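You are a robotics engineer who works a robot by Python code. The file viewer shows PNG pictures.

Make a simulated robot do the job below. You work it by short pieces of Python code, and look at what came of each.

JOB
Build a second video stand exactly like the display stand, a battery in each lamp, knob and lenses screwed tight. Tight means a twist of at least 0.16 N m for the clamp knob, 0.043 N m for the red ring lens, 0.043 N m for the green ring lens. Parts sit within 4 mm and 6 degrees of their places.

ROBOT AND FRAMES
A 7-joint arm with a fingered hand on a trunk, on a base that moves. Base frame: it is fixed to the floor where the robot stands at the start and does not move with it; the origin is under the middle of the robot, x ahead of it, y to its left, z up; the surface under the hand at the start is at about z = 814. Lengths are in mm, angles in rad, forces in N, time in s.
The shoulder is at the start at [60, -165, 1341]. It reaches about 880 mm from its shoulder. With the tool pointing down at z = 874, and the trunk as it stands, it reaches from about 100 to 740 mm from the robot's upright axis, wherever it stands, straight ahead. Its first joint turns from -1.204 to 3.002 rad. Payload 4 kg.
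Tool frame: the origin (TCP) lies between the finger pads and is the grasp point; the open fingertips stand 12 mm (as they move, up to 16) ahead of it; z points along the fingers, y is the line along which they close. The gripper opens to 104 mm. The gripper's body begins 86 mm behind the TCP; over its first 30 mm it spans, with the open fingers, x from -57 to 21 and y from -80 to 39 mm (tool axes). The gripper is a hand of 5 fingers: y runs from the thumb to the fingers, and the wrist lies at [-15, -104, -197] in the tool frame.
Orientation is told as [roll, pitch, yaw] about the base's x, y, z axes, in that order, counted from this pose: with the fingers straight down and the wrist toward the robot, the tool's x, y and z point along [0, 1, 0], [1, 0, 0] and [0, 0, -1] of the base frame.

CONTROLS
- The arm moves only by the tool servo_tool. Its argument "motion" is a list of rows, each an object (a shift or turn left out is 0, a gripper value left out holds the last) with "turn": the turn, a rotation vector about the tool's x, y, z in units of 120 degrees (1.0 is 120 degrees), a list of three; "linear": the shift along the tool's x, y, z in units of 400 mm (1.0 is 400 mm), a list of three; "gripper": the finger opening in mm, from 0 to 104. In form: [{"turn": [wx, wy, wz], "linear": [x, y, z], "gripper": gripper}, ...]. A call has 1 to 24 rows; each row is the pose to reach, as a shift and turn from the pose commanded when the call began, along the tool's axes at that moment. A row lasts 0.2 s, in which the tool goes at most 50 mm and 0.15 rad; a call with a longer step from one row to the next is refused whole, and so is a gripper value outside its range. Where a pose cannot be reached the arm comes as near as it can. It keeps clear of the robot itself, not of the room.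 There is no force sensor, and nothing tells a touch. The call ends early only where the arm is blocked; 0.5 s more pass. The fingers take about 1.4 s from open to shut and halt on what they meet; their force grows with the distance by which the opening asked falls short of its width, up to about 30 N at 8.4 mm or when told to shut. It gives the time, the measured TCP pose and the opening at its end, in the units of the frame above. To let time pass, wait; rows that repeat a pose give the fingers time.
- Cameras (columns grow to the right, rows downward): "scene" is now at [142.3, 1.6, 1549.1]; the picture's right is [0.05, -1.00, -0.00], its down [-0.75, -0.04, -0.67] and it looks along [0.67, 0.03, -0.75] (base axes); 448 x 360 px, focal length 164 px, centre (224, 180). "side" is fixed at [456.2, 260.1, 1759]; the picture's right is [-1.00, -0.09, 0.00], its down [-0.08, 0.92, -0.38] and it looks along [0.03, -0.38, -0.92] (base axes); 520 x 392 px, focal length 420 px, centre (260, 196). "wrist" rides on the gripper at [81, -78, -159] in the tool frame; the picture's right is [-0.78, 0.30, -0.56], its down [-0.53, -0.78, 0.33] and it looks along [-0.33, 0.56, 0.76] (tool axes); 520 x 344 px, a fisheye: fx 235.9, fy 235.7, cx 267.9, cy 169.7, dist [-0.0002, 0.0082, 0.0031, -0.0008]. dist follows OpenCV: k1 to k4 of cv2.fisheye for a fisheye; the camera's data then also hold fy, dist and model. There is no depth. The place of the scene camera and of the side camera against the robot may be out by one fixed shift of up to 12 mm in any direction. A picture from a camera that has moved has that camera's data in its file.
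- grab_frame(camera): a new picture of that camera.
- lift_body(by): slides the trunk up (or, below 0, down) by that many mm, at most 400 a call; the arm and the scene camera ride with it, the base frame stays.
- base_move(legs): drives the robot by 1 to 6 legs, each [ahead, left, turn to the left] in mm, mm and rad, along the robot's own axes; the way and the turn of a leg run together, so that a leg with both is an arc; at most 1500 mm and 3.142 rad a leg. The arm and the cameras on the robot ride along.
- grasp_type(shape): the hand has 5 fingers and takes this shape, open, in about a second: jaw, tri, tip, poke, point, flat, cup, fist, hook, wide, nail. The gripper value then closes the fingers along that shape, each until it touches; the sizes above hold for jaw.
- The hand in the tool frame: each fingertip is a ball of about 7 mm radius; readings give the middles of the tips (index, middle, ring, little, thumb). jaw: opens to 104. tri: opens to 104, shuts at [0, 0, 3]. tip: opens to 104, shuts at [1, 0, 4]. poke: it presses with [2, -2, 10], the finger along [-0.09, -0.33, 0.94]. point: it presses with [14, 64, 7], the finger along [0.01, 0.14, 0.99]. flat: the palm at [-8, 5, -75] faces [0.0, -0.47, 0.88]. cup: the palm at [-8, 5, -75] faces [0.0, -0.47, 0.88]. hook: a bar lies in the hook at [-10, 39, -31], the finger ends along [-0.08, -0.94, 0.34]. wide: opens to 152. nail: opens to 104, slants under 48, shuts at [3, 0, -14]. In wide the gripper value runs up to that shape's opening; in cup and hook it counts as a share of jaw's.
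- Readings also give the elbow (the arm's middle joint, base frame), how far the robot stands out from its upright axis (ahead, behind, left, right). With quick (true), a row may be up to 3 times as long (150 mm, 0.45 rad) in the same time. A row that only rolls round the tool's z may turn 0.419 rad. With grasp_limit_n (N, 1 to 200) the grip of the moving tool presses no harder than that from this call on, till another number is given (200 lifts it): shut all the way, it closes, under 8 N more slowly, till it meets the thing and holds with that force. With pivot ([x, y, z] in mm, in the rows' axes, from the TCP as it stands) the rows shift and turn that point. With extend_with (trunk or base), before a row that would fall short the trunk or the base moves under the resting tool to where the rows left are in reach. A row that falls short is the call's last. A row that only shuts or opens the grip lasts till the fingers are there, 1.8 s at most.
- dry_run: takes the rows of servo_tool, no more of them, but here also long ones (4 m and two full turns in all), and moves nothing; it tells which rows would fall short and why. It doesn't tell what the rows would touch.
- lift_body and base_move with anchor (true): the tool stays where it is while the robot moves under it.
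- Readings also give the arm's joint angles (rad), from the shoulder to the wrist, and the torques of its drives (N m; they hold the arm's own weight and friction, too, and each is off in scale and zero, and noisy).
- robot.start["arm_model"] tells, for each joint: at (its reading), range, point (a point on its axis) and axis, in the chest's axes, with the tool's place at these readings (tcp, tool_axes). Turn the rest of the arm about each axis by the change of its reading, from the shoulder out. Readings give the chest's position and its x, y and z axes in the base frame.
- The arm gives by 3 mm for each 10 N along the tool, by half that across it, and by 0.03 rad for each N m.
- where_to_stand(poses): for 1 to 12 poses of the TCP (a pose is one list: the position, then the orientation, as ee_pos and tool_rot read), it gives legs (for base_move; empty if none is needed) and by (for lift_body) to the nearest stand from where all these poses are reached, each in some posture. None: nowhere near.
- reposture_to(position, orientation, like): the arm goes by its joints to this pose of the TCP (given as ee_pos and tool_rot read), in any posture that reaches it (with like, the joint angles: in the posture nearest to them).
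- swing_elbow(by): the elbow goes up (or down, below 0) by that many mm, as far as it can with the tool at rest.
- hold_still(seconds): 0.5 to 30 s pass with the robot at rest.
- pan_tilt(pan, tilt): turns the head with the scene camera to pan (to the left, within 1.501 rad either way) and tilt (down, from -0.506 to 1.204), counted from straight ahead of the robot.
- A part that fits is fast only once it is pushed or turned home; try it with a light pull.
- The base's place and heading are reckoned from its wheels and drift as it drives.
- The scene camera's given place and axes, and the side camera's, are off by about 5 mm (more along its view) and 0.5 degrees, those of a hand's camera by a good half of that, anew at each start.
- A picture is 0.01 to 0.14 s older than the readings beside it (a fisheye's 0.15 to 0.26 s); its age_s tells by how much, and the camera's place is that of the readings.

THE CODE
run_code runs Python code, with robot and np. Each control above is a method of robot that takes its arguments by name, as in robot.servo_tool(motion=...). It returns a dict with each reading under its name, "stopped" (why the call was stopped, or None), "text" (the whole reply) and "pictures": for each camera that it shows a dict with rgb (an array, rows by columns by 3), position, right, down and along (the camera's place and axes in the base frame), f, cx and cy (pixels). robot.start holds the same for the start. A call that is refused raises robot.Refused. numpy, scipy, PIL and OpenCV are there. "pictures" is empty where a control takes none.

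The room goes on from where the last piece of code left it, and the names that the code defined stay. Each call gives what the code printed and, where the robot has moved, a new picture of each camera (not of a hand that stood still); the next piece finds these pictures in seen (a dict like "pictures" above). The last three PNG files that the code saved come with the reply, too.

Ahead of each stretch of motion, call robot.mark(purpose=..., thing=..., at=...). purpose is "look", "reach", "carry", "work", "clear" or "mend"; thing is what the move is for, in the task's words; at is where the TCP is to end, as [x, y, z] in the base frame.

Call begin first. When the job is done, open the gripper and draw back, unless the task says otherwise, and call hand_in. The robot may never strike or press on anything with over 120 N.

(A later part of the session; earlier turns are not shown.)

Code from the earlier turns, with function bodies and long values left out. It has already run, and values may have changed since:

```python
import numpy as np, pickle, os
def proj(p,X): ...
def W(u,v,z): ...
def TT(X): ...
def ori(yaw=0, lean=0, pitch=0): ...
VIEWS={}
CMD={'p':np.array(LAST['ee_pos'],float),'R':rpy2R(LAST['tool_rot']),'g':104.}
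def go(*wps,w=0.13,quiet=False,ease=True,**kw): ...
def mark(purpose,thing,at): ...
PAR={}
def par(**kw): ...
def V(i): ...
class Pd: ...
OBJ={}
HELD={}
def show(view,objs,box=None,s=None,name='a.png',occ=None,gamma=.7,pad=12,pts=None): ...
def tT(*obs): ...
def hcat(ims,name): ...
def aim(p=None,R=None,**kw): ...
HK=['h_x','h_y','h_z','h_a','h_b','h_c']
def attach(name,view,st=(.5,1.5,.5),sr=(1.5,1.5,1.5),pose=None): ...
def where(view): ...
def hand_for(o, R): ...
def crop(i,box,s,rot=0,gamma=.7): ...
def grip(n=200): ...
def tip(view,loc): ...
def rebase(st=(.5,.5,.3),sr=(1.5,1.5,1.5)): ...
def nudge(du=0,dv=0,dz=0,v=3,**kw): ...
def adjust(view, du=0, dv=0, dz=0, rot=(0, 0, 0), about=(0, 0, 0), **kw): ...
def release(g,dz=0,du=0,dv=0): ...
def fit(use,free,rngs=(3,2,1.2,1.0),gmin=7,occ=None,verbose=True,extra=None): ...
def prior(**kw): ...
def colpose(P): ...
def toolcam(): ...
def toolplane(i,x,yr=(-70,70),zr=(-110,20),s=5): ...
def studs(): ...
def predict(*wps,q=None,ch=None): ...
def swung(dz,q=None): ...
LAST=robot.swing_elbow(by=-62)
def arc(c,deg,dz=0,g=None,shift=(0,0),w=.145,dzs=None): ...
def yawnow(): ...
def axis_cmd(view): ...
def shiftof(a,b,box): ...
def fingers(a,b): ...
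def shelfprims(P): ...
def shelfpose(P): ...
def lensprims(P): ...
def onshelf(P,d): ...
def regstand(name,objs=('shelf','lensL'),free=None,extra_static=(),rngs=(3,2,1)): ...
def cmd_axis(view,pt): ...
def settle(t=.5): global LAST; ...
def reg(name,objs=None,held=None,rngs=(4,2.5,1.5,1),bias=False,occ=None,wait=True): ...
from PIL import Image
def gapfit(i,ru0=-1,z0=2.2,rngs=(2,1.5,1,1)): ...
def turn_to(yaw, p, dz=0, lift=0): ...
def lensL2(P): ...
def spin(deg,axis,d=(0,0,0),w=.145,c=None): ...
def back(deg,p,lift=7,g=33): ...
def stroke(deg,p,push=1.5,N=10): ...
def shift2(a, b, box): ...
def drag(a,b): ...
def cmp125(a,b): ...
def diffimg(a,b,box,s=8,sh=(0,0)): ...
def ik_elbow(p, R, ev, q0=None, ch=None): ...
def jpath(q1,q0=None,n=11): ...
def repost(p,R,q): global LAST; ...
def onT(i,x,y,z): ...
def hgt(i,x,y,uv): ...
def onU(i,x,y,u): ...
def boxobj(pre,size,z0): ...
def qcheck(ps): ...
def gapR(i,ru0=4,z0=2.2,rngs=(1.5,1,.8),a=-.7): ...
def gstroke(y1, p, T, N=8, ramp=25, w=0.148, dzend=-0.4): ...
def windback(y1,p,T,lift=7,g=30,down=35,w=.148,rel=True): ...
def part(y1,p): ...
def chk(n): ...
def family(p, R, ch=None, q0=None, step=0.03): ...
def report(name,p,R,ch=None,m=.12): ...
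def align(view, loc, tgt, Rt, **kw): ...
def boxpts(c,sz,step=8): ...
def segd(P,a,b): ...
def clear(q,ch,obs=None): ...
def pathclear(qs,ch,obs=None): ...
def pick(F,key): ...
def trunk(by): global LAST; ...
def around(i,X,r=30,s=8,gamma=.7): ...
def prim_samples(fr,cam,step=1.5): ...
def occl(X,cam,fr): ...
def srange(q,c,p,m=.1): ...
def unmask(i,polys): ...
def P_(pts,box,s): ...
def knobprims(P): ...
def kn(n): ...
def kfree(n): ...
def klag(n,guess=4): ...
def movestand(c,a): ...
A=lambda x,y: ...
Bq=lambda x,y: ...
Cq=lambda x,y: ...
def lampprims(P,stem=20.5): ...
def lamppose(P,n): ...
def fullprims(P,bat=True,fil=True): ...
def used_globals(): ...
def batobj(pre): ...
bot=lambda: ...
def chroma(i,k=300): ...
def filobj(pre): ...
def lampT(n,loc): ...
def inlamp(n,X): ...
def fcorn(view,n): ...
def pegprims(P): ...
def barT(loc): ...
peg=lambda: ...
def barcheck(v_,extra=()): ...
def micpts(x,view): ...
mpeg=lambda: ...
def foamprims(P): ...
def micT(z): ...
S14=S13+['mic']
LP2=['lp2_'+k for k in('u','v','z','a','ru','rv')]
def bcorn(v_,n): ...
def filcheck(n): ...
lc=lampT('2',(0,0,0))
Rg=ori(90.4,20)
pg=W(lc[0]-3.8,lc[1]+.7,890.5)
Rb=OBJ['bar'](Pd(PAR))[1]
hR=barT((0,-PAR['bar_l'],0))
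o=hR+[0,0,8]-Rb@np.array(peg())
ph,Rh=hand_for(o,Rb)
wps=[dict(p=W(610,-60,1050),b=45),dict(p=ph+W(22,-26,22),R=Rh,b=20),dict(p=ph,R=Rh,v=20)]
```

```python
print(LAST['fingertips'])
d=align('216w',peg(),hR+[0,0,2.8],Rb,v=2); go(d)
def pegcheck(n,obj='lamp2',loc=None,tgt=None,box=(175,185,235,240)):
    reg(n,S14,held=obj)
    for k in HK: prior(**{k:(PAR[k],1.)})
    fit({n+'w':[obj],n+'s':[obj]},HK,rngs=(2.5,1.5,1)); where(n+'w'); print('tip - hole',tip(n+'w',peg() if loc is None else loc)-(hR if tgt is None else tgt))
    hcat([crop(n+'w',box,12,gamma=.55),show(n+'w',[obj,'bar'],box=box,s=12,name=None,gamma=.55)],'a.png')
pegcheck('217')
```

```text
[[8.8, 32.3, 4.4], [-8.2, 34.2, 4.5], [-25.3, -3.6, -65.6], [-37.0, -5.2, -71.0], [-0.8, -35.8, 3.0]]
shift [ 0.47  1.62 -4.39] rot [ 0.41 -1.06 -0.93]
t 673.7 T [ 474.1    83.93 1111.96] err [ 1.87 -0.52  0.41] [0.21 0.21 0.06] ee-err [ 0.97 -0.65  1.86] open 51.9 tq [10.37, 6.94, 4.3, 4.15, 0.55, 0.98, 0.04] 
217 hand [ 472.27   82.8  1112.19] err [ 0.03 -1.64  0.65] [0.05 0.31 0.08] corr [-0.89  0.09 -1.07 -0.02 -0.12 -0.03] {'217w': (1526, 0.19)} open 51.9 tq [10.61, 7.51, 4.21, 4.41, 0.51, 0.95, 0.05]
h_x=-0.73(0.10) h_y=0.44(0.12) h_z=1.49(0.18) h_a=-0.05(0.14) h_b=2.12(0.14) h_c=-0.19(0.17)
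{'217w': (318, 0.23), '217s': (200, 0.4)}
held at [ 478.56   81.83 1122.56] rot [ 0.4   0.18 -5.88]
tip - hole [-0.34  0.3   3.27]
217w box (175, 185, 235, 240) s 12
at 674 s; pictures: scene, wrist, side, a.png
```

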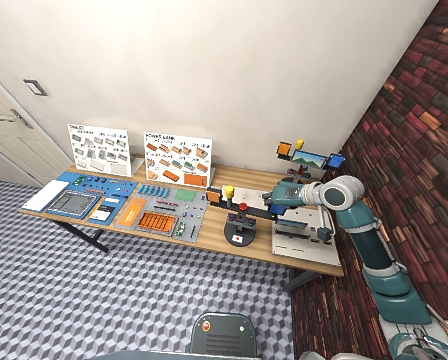

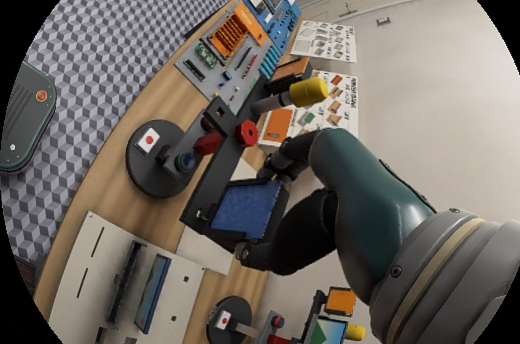

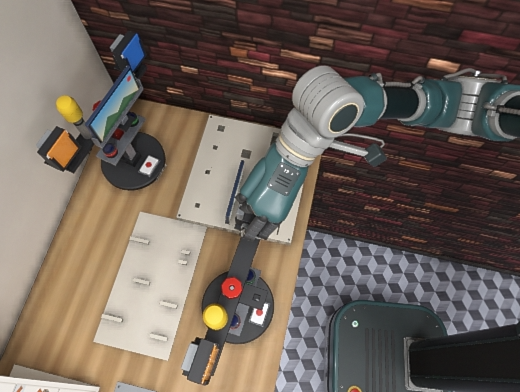

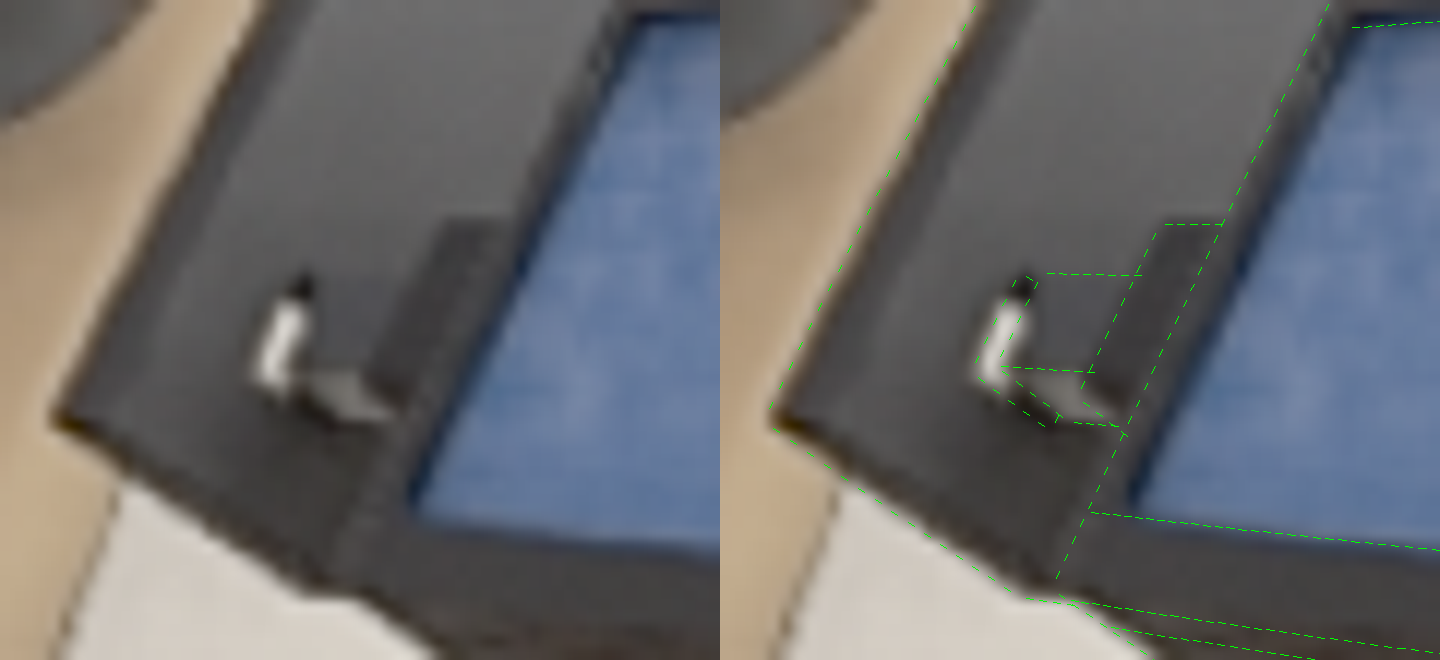

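```python
barcheck('217',['lamp2'])
d=align('217w',peg(),hR+[0,0,2.2],Rb,v=1.2); d2=dict(p=d['p']+W(0,0,-4.4),v=1.5)
mark('work','right lamp',d2['p']-W(0,0,15)); go(d,d2); pegcheck('218')
```

```text
bar change {'u': -0.02, 'v': 0.02, 'z': -0.17, 'a': 0.0, 'ru': -0.19, 'rv': 0.53}
shift [ 0.34 -0.3  -1.07] rot [-0.36  0.01  0.81]
t 675.8 T [ 474.83   83.45 1105.9 ] err [ 2.24 -1.15 -0.17] [ 0.1   0.25 -0.22] ee-err [ 0.23 -0.96  0.33] open 51.8 tq [9.79, 7.01, 4.57, 3.98, 0.32, 0.93, 0.0] 
218 hand [ 472.93   82.95 1106.13] err [ 0.34 -1.65  0.06] [ 0.07  0.33 -0.2 ] corr [-0.48  0.03 -0.87 -0.   -0.01 -0.04] {'218w': (1519, 0.18)} open 51.8 tq [10.14, 7.59, 4.56, 4.39, 0.35, 0.85, 0.03]
h_x=-1.15(0.10) h_y=0.52(0.12) h_z=1.61(0.17) h_a=-0.31(0.14) h_b=2.30(0.16) h_c=0.35(0.17)
{'218w': (329, 0.25), '218s': (201, 0.34)}
held at [ 479.69   82.14 1116.55] rot [-0.21  0.39 -4.81]
tip - hole [ 0.38 -0.39 -2.74]
218w box (175, 185, 235, 240) s 12
at 676 s; pictures: scene, wrist, side, a.png
```

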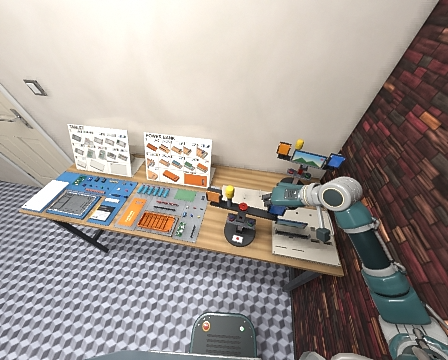

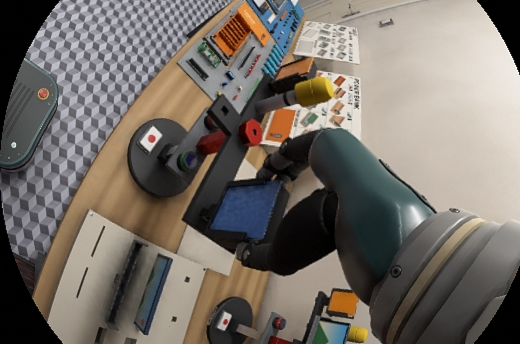

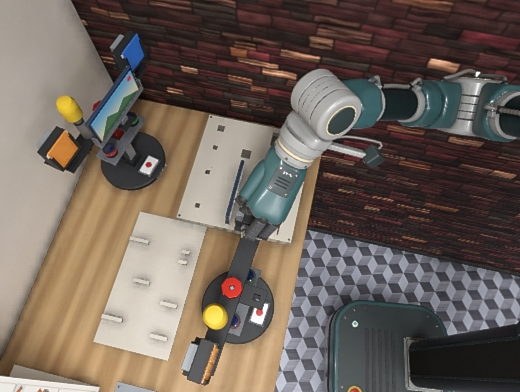

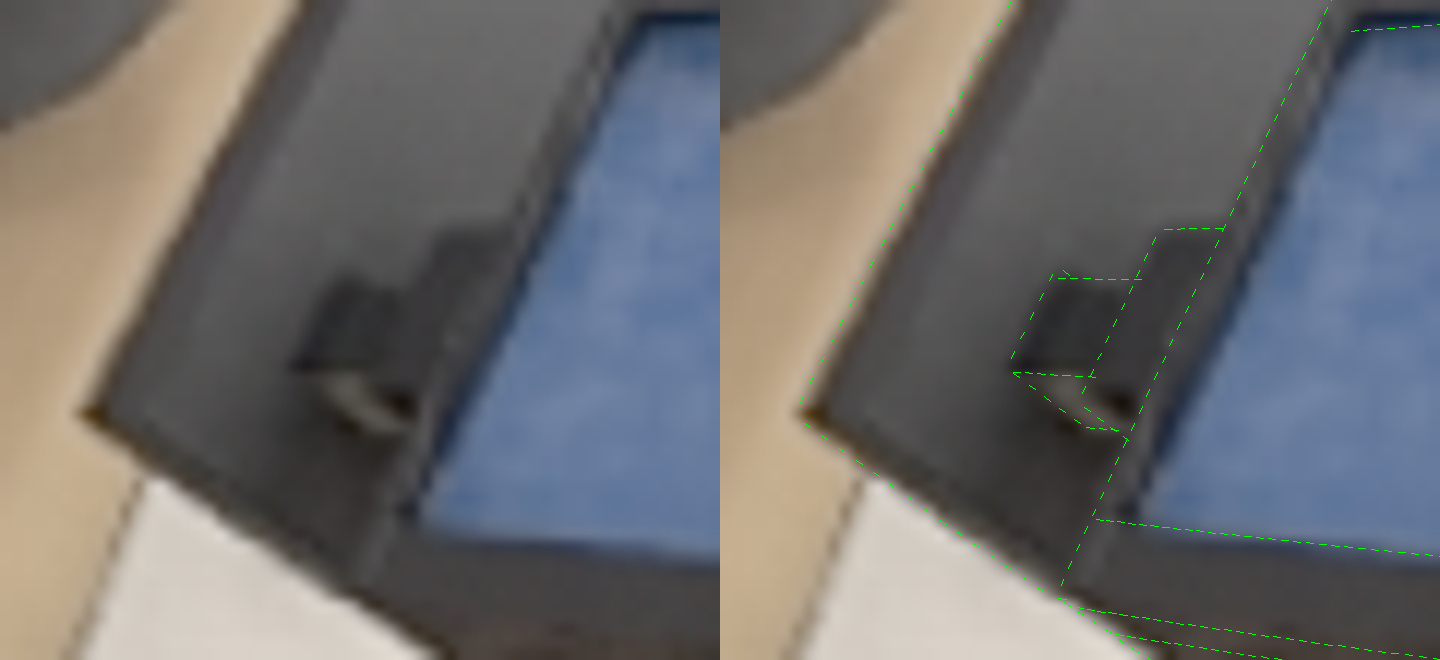

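```python
go(dict(p=CMD['p']+W(-0.5,0.3,-14.0),v=3.5)); pegcheck('219',box=(150,140,310,280)) if False else None
reg('219',S14,held='lamp2')
for k in HK: prior(**{k:(PAR[k],1.)})
fit({'219w':['lamp2'],'219s':['lamp2']},HK,rngs=(2.5,1.5,1)); where('219w'); print(tip('219w',peg())-hR); barcheck('219',['lamp2'])
show('219w',['lamp2','bar'],box=(150,140,310,280))
```

```text
t 677.7 T [ 472.55   84.32 1092.16] err [ 0.46 -0.58  0.09] [ 0.18  0.18 -0.2 ] ee-err [-0.56  0.79 -0.77] open 51.4 tq [9.11, 7.72, 4.39, 3.85, 0.51, 0.78, 0.0] 
219 hand [ 471.82   83.6  1092.1 ] err [-0.27 -1.3   0.03] [ 0.    0.3  -0.23] corr [ 0.31  0.47 -1.09 -0.02 -0.09 -0.01] {'219w': (1561, 0.18)} open 51.4 tq [9.25, 7.68, 3.95, 4.23, 0.41, 0.7, 0.05]
h_x=-1.08(0.10) h_y=0.35(0.13) h_z=1.23(0.18) h_a=-0.40(0.17) h_b=1.71(0.17) h_c=0.69(0.16)
{'219w': (292, 0.22), '219s': (191, 0.35)}
held at [ 478.34   82.64 1102.85] rot [-0.4  -0.23 -4.5 ]
[  0.06  -0.24 -16.45]
bar change {'u': -0.07, 'v': -0.08, 'z': -0.05, 'a': 0.01, 'ru': -0.04, 'rv': 0.37}
219w box (150, 140, 310, 280) s 8
at 678 s; pictures: scene, wrist, side, a.png
```

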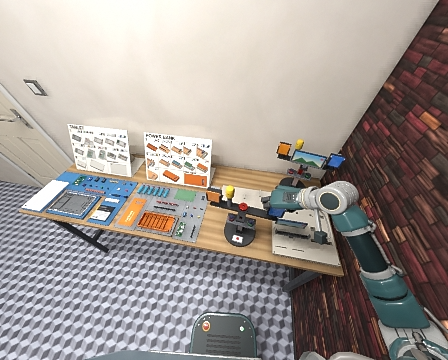

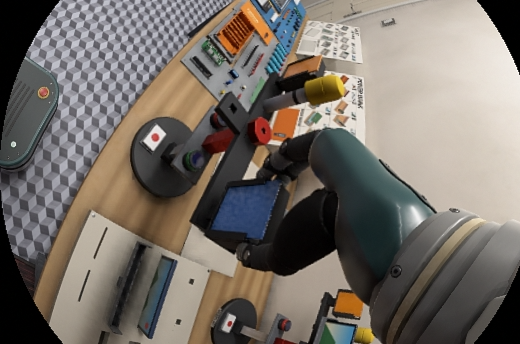

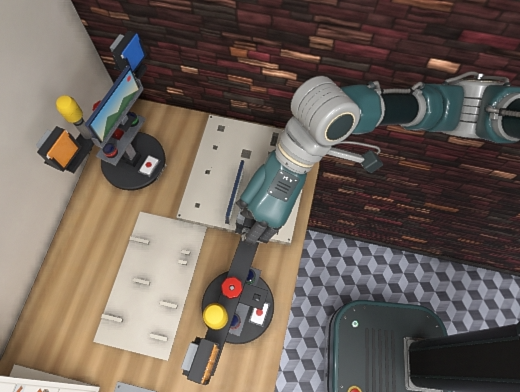

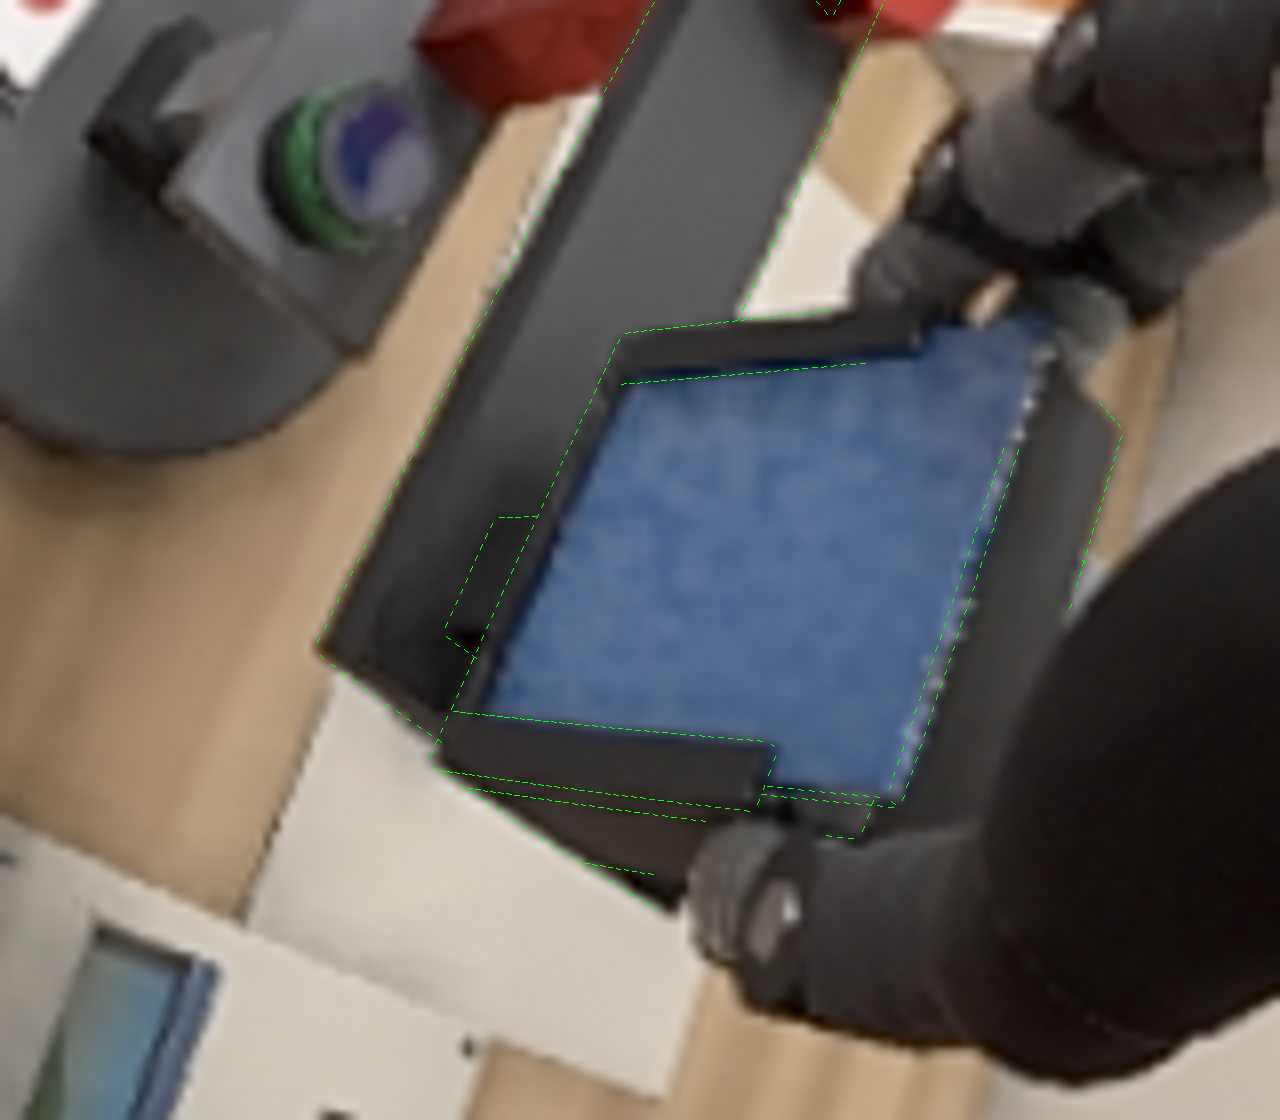

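```python
zs=CMD['p'].copy()
nudge(dz=-5.5,v=1.5)
reg('220',S14,held='lamp2')
for k in HK: prior(**{k:(PAR[k],1.)})
fit({'220w':['lamp2'],'220s':['lamp2']},HK,rngs=(2.5,1.5,1)); where('220w'); print(tip('220w',peg())-hR); barcheck('220',['lamp2'])
```

```text
t 679.2 T [ 472.8    84.39 1090.8 ] err [ 0.71 -0.51  4.23] [ 0.21  0.02 -0.24] ee-err [-1.19 -1.22  4.03] open 51.4 tq [7.15, 7.31, 2.52, 3.17, 0.48, 0.33, 0.05] 
220 hand [ 471.98   83.4  1090.28] err [-0.11 -1.5   3.71] [ 0.02  0.08 -0.23] corr [-0.04  0.45  0.01 -0.03 -0.12 -0.08] {'220w': (1571, 0.2)} open 51.6 tq [7.58, 7.18, 2.36, 3.2, 0.39, 0.22, 0.1]
h_x=-1.36(0.09) h_y=-0.22(0.13) h_z=0.84(0.18) h_a=-0.06(0.17) h_b=2.31(0.16) h_c=0.15(0.17)
{'220w': (293, 0.2), '220s': (180, 0.35)}
held at [ 478.52   81.86 1101.52] rot [ 0.01  0.14 -5.03]
[ -0.35  -0.31 -17.78]
bar change {'u': -0.28, 'v': -0.39, 'z': 0.16, 'a': 0.01, 'ru': 0.17, 'rv': 0.39}
at 680 s; pictures: scene, wrist, side
```

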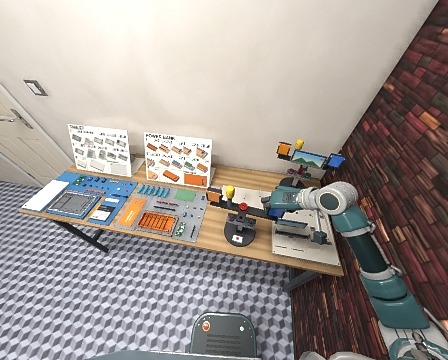

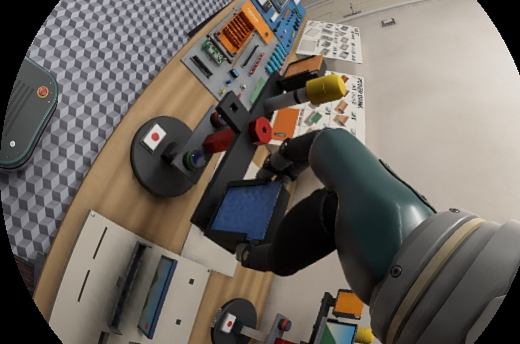

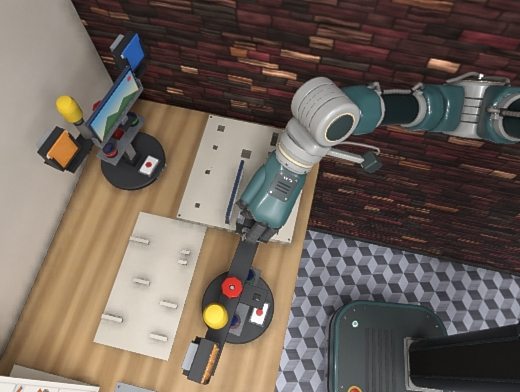

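```python
nudge(dz=6.5,v=2)
reg('221',S14,held='lamp2')
for k in HK: prior(**{k:(PAR[k],1.)})
fit({'221w':['lamp2'],'221s':['lamp2']},HK,rngs=(2.5,1.5,1)); where('221w'); print(tip('221w',peg())-hR); barcheck('221',['lamp2'])
```

```text
t 680.9 T [ 474.25   84.46 1091.19] err [ 2.16 -0.44 -1.89] [ 0.14  0.31 -0.19] ee-err [ 0.58 -0.17 -1.67] open 51.3 tq [11.5, 7.85, 4.9, 4.82, 0.36, 0.87, 0.11] 
221 hand [ 472.6    83.64 1091.7 ] err [ 0.51 -1.26 -1.37] [ 0.05  0.37 -0.13] corr [-0.28  0.31 -1.29  0.03 -0.05 -0.03] {'221w': (1561, 0.19)} open 51.3 tq [10.94, 7.87, 5.34, 5.02, 0.34, 1.07, 0.04]
h_x=-0.83(0.10) h_y=0.31(0.13) h_z=1.50(0.18) h_a=-0.51(0.17) h_b=2.33(0.16) h_c=0.26(0.17)
{'221w': (291, 0.21), '221s': (184, 0.34)}
held at [ 479.     82.65 1102.1 ] rot [-0.43  0.46 -4.83]
[ -0.44  -0.23 -17.19]
bar change {'u': -0.01, 'v': -0.01, 'z': -0.02, 'a': -0.04, 'ru': -0.12, 'rv': 0.31}
at 681 s; pictures: scene, wrist, side
```

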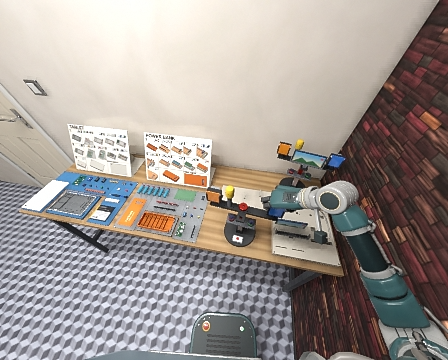

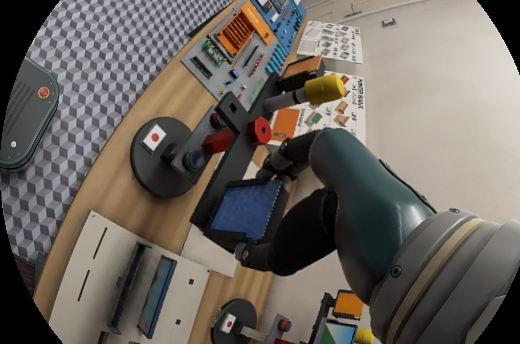

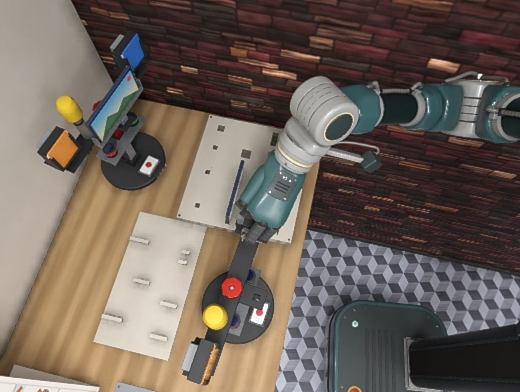

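```python
nudge(dz=1.2,v=1.2)
reg('222',S14,held='lamp2')
for k in HK: prior(**{k:(PAR[k],1.)})
fit({'222w':['lamp2'],'222s':['lamp2']},HK,rngs=(2.5,1.5,1)); where('222w'); print(tip('222w',peg())-hR); barcheck('222',['lamp2'])
```

```text
t 681.9 T [ 473.55   85.17 1092.13] err [ 1.46  0.27 -2.14] [ 0.13  0.41 -0.07] ee-err [ 1.09 -0.2  -2.37] open 50.7 tq [12.42, 8.35, 6.21, 5.61, 0.42, 1.35, 0.02] 
222 hand [ 472.6    83.61 1092.23] err [ 0.51 -1.29 -2.04] [ 0.06  0.32 -0.13] corr [-0.82  1.13 -0.64 -0.11 -0.03  0.04] {'222w': (1536, 0.18)} open 51.3 tq [12.28, 7.84, 6.36, 5.52, 0.27, 1.48, 0.02]
h_x=-0.77(0.09) h_y=0.44(0.13) h_z=2.23(0.17) h_a=-0.47(0.17) h_b=2.65(0.15) h_c=0.09(0.17)
{'222w': (299, 0.22), '222s': (202, 0.32)}
held at [ 479.22   82.73 1101.94] rot [-0.35  0.73 -5.  ]
[ -0.66  -0.01 -17.35]
bar change {'u': 0.06, 'v': -0.02, 'z': -0.13, 'a': -0.09, 'ru': -0.29, 'rv': 0.53}
at 682 s; pictures: scene, wrist, side
```

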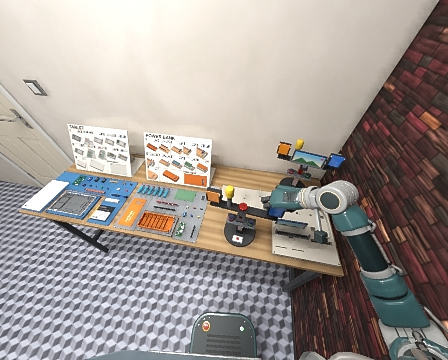

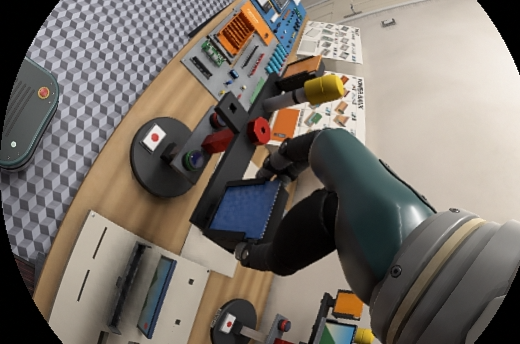

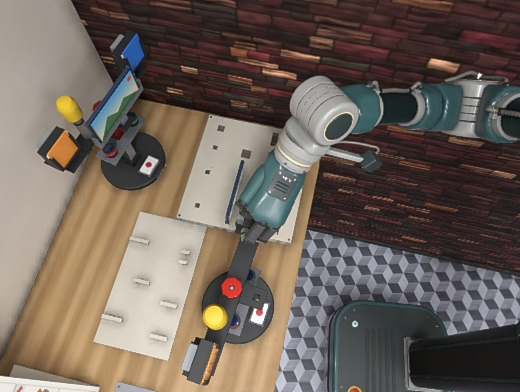

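```python
mark('clear','right lamp',CMD['p']+W(0,0,-2))
release(74,dz=-2.2)
HELD.clear(); reg('223',S14)
par(lp2_u=(478.6,1),lp2_v=(82.3,1),lp2_z=(1101.8,1),lp2_a=(-5,1),lp2_ru=(0,1),lp2_rv=(0,1))
fit({'223w':['lamp2'],'223s':['lamp2']},LP2,rngs=(2.5,1.5,1))
S15=S14+['lamp2']
hcat([crop('213w',(60,10,260,210),4,gamma=.6),crop('212w',(60,20,260,220),4,gamma=.6)],'a.png')
hcat([crop('223w',(60,225,210,344),5,gamma=.6),crop('210w',(40,215,280,344),4,gamma=.6)],'b.png')
```

```text
223 hand [ 472.05   83.03 1091.99] err [-0.04 -1.87 -0.09] [-0.04  0.25 -0.23] corr [ 0.08  0.42 -0.77 -0.07 -0.05 -0.03] {'223w': (1546, 0.18)} open 75.0 tq [9.92, 6.85, 3.9, 4.31, 0.49, 0.79, 0.09]
lp2_u=478.57(0.14) lp2_v=82.29(0.12) lp2_z=1102.19(0.14) lp2_a=-4.84(0.16) lp2_ru=-0.25(0.18) lp2_rv=0.03(0.16)
{'223w': (375, 0.23), '223s': (190, 0.25)}
at 684 s; pictures: scene, wrist, side, a.png, b.png
```

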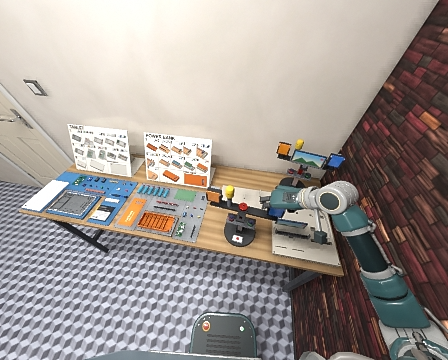

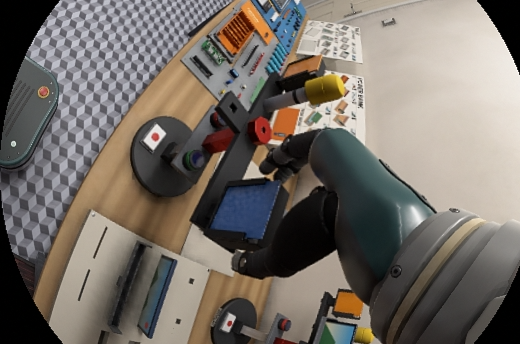

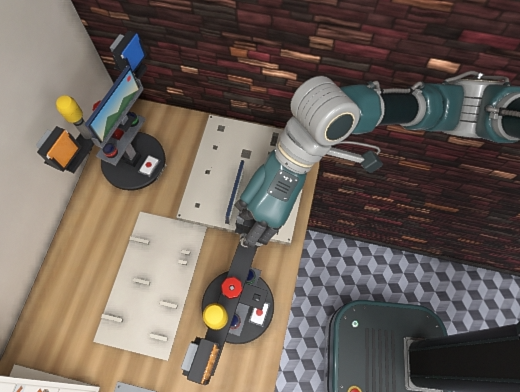

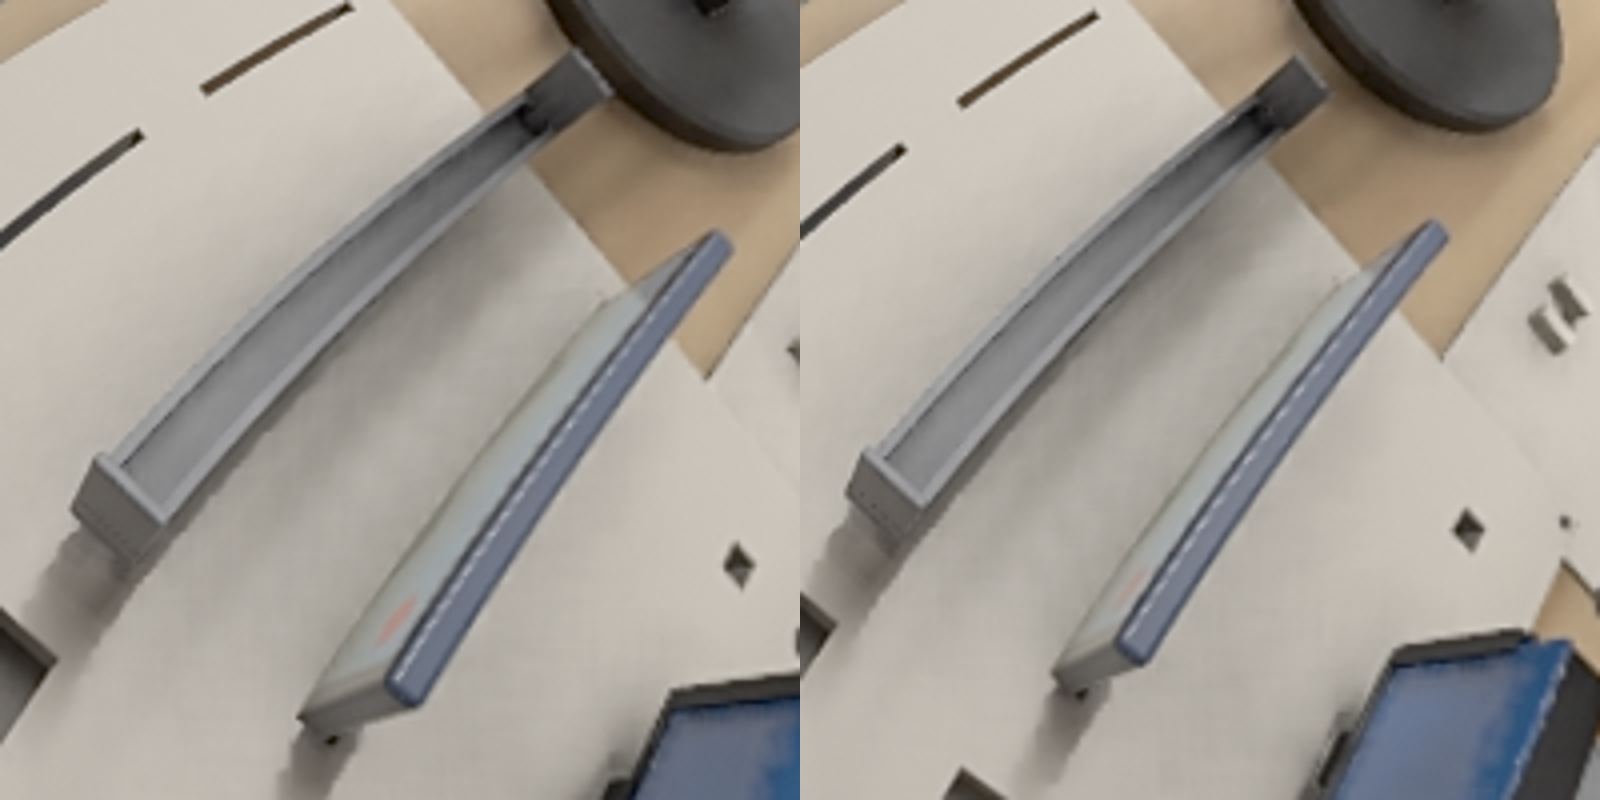

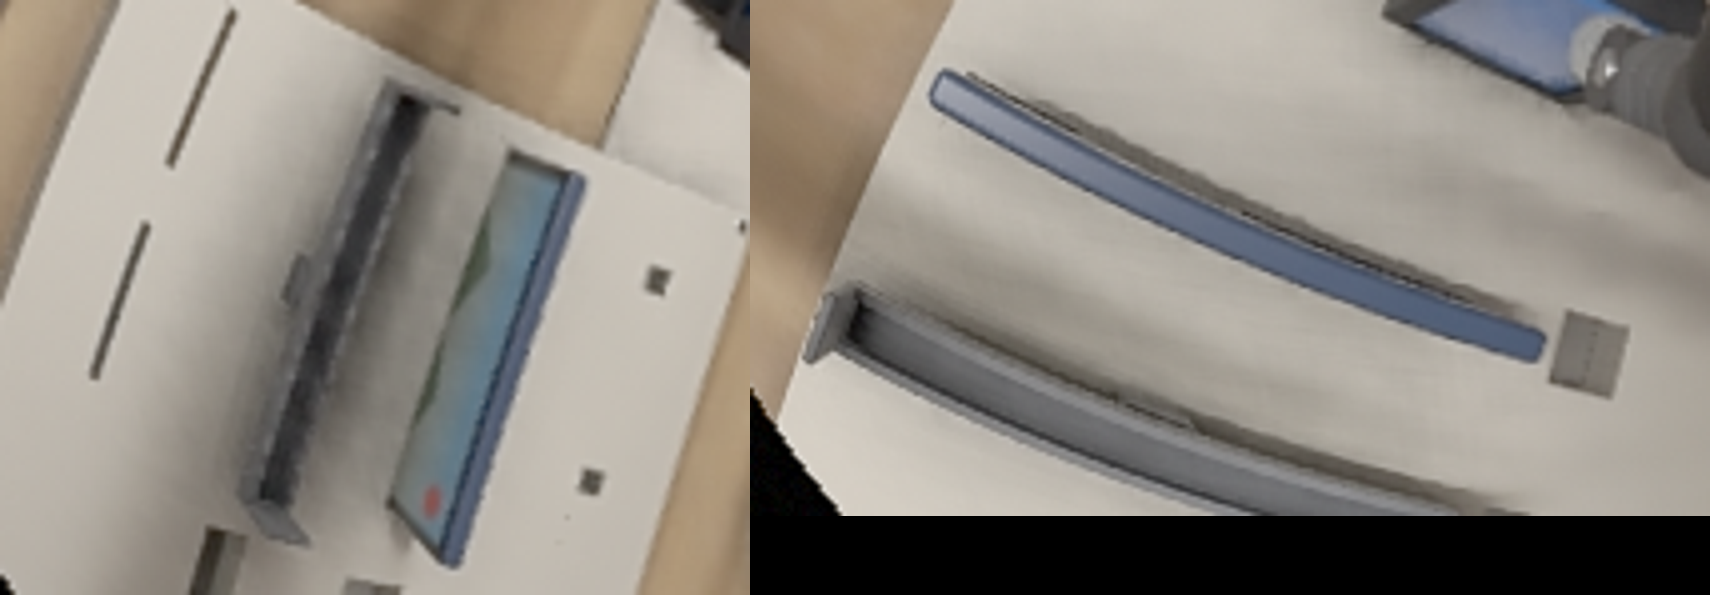

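```python
def boxof(i,pts,pad=10):
    uv=proj(V(i),np.array([W(*p) for p in pts])); h,w=VIEWS[i]['rgb'].shape[:2]
    return (max(0,int(uv[:,0].min()-pad)),max(0,int(uv[:,1].min()-pad)),min(w,int(uv[:,0].max()+pad)),min(h,int(uv[:,1].max()+pad)))
CP=[(u,v,z) for u in(490,510) for v in(-122,38) for z in(822,875)]
def grid(ims,name,n=2):
    rows=[ims[i:i+n] for i in range(0,len(ims),n)]; Wd=max(sum(i.width for i in r) for r in rows); Hh=sum(max(i.height for i in r) for r in rows)
    o=Image.new('RGB',(Wd,Hh)); y=0
    for r in rows:
        x=0
        for i in r: o.paste(i,(x,y)); x+=i.width
        y+=max(i.height for i in r)
    o.save(name)
ims=[]
for i in['128w','129w','131w','148w','160w','173w','187w','190w','200w','69w']:
    b=boxof(i,CP); s=max(2,int(780/max(b[2]-b[0],b[3]-b[1]))); print(i,b,s,TT(V(i)['position']).round()); ims.append(crop(i,b,s,gamma=.55))
grid(ims[:4],'a.png'); grid(ims[4:8],'b.png'); grid(ims[8:],'c.png')
```

```text
128w (47, 63, 225, 221) 4 [ 422.  -57. 1056.]
129w (46, 43, 256, 218) 3 [ 420.  -77. 1014.]
131w (54, 85, 226, 227) 4 [ 420.  -79. 1069.]
148w (0, 60, 159, 275) 3 [ 509.  -78. 1043.]
160w (0, 90, 105, 292) 3 [ 523.  -94. 1086.]
173w (0, 133, 159, 268) 4 [ 496.  -87. 1039.]
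187w (8, 17, 179, 186) 4 [ 419. -114. 1043.]
190w (10, 43, 177, 201) 4 [ 426. -104. 1063.]
200w (154, 79, 323, 214) 4 [ 371.    7. 1052.]
69w (15, 0, 212, 151) 3 [ 388.  -92. 1019.]
at 684 s; pictures: a.png, b.png, c.png
```

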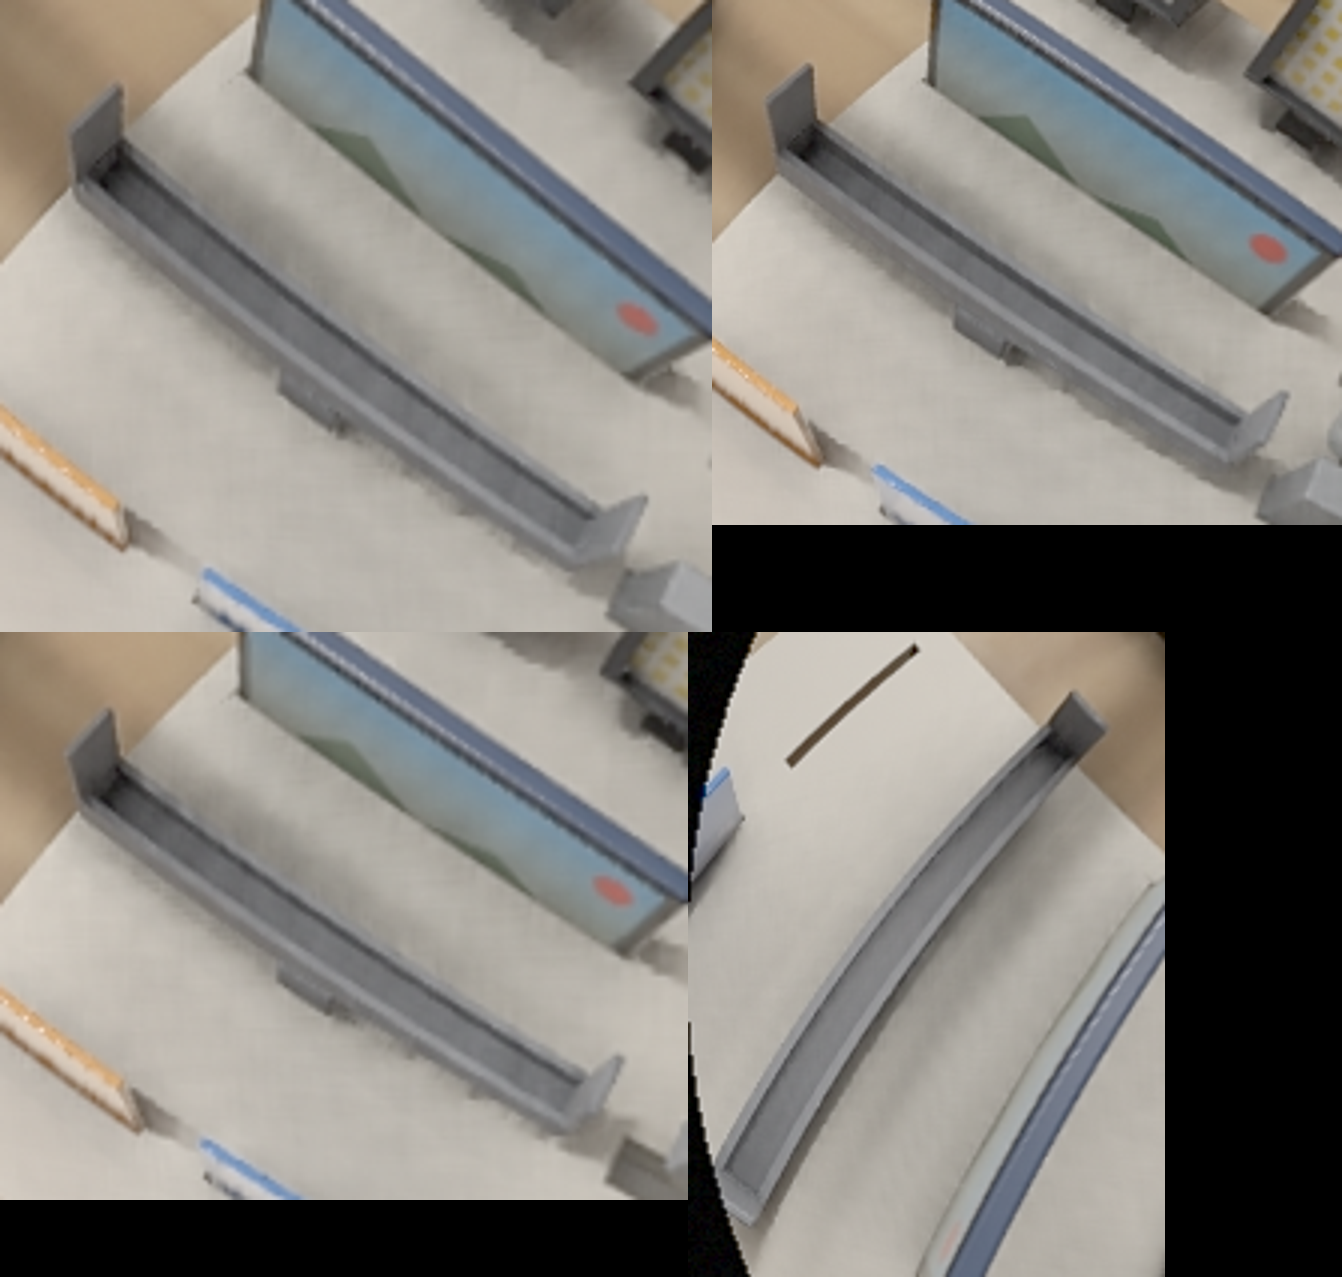

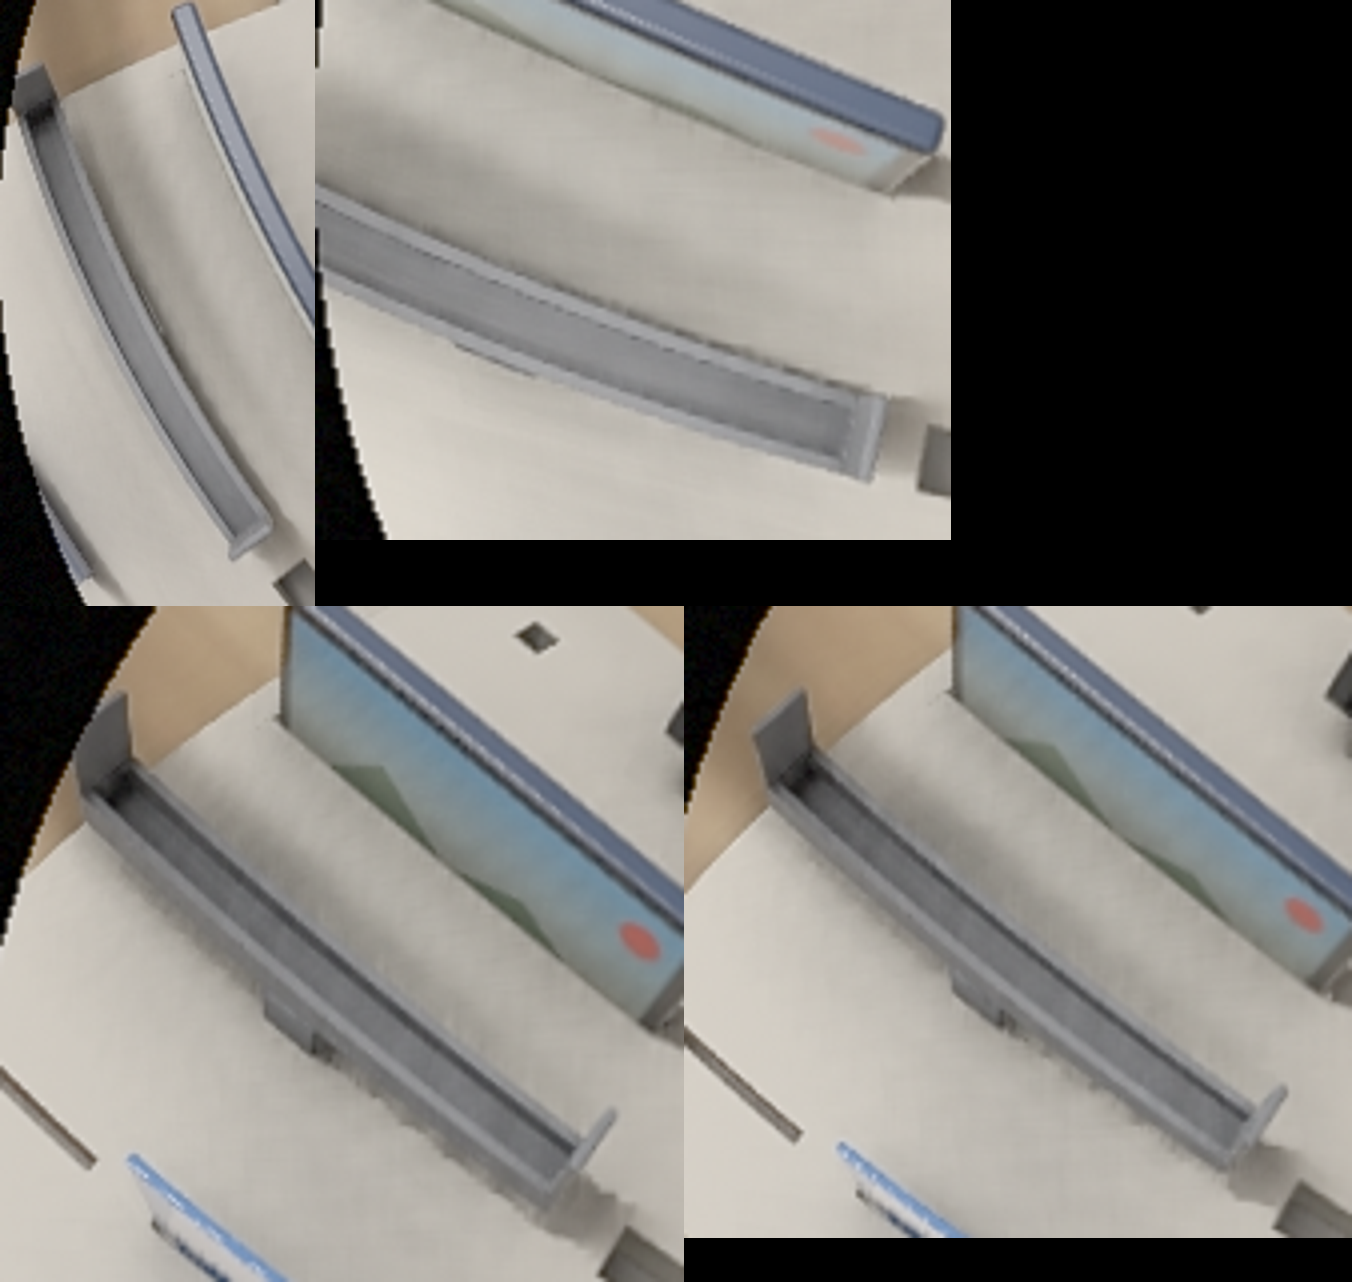

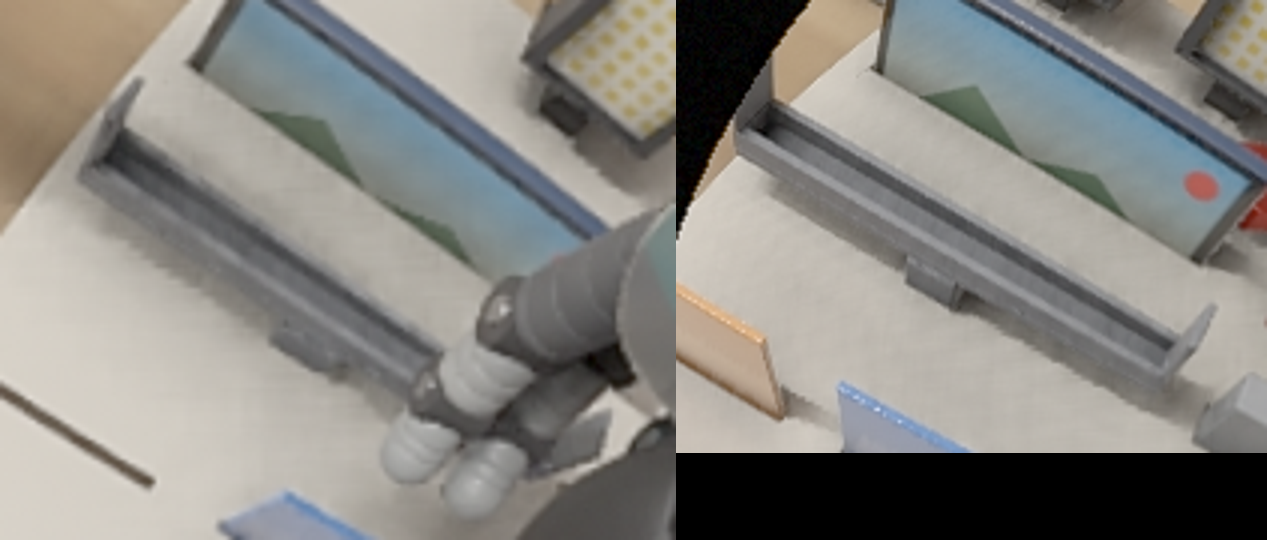

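```python
f1=lambda x,y:(47+x/4,63+y/4)      # 128w
f2=lambda x,y:(60+x/4,10+y/4)      # 213w
f3=lambda x,y:(15+(x-676)/3,y/3)   # 69w
print('left wall top front',tT(('128w',f1(68,127)),('213w',f2(577,48))))
print('left wall top back',tT(('128w',f1(121,85)),('213w',f2(612,92))))
print('right wall top back',tT(('128w',f1(646,497)),('213w',f2(160,523)),('69w',f3(1214,306))))
print('right wall top front',tT(('128w',f1(617,560)),('213w',f2(98,456))))
print('left chan top front',tT(('128w',f1(77,180)),('213w',f2(524,92))))
print('stem',onT('69w',*f3(906,282),822.5),onT('69w',*f3(953,309),822.5),onT('69w',*f3(970,293),822.5))
print('right bottom front',onU('69w',*f3(1162,392),492.5),onU('69w',*f3(1168,372),492.5))
```

```text
left wall top front (array([492.94,  33.28, 868.25]), [[0.1, -0.3], [-0.2, -0.0]])
left wall top back (array([507.42,  31.35, 869.53]), [[0.1, -0.5], [-0.5, -0.1]])
right wall top back (array([ 507.86, -118.77,  867.74]), [[-0.0, 0.0], [0.3, -0.1], [0.1, 0.2]])
right wall top front (array([ 492.31, -118.82,  867.66]), [[-0.1, -1.3], [-1.8, -0.2]])
left chan top front (array([492.99,  31.86, 847.23]), [[0.1, -0.4], [-0.3, -0.1]])
stem [492.5 -34.6 822.5] [492.6 -52.1 822.5] [500.1 -53.8 822.5]
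right bottom front [ 492.5 -120.3  841.1] [ 492.5 -117.7  852.1]
at 684 s; pictures: none, as the robot has not moved
```

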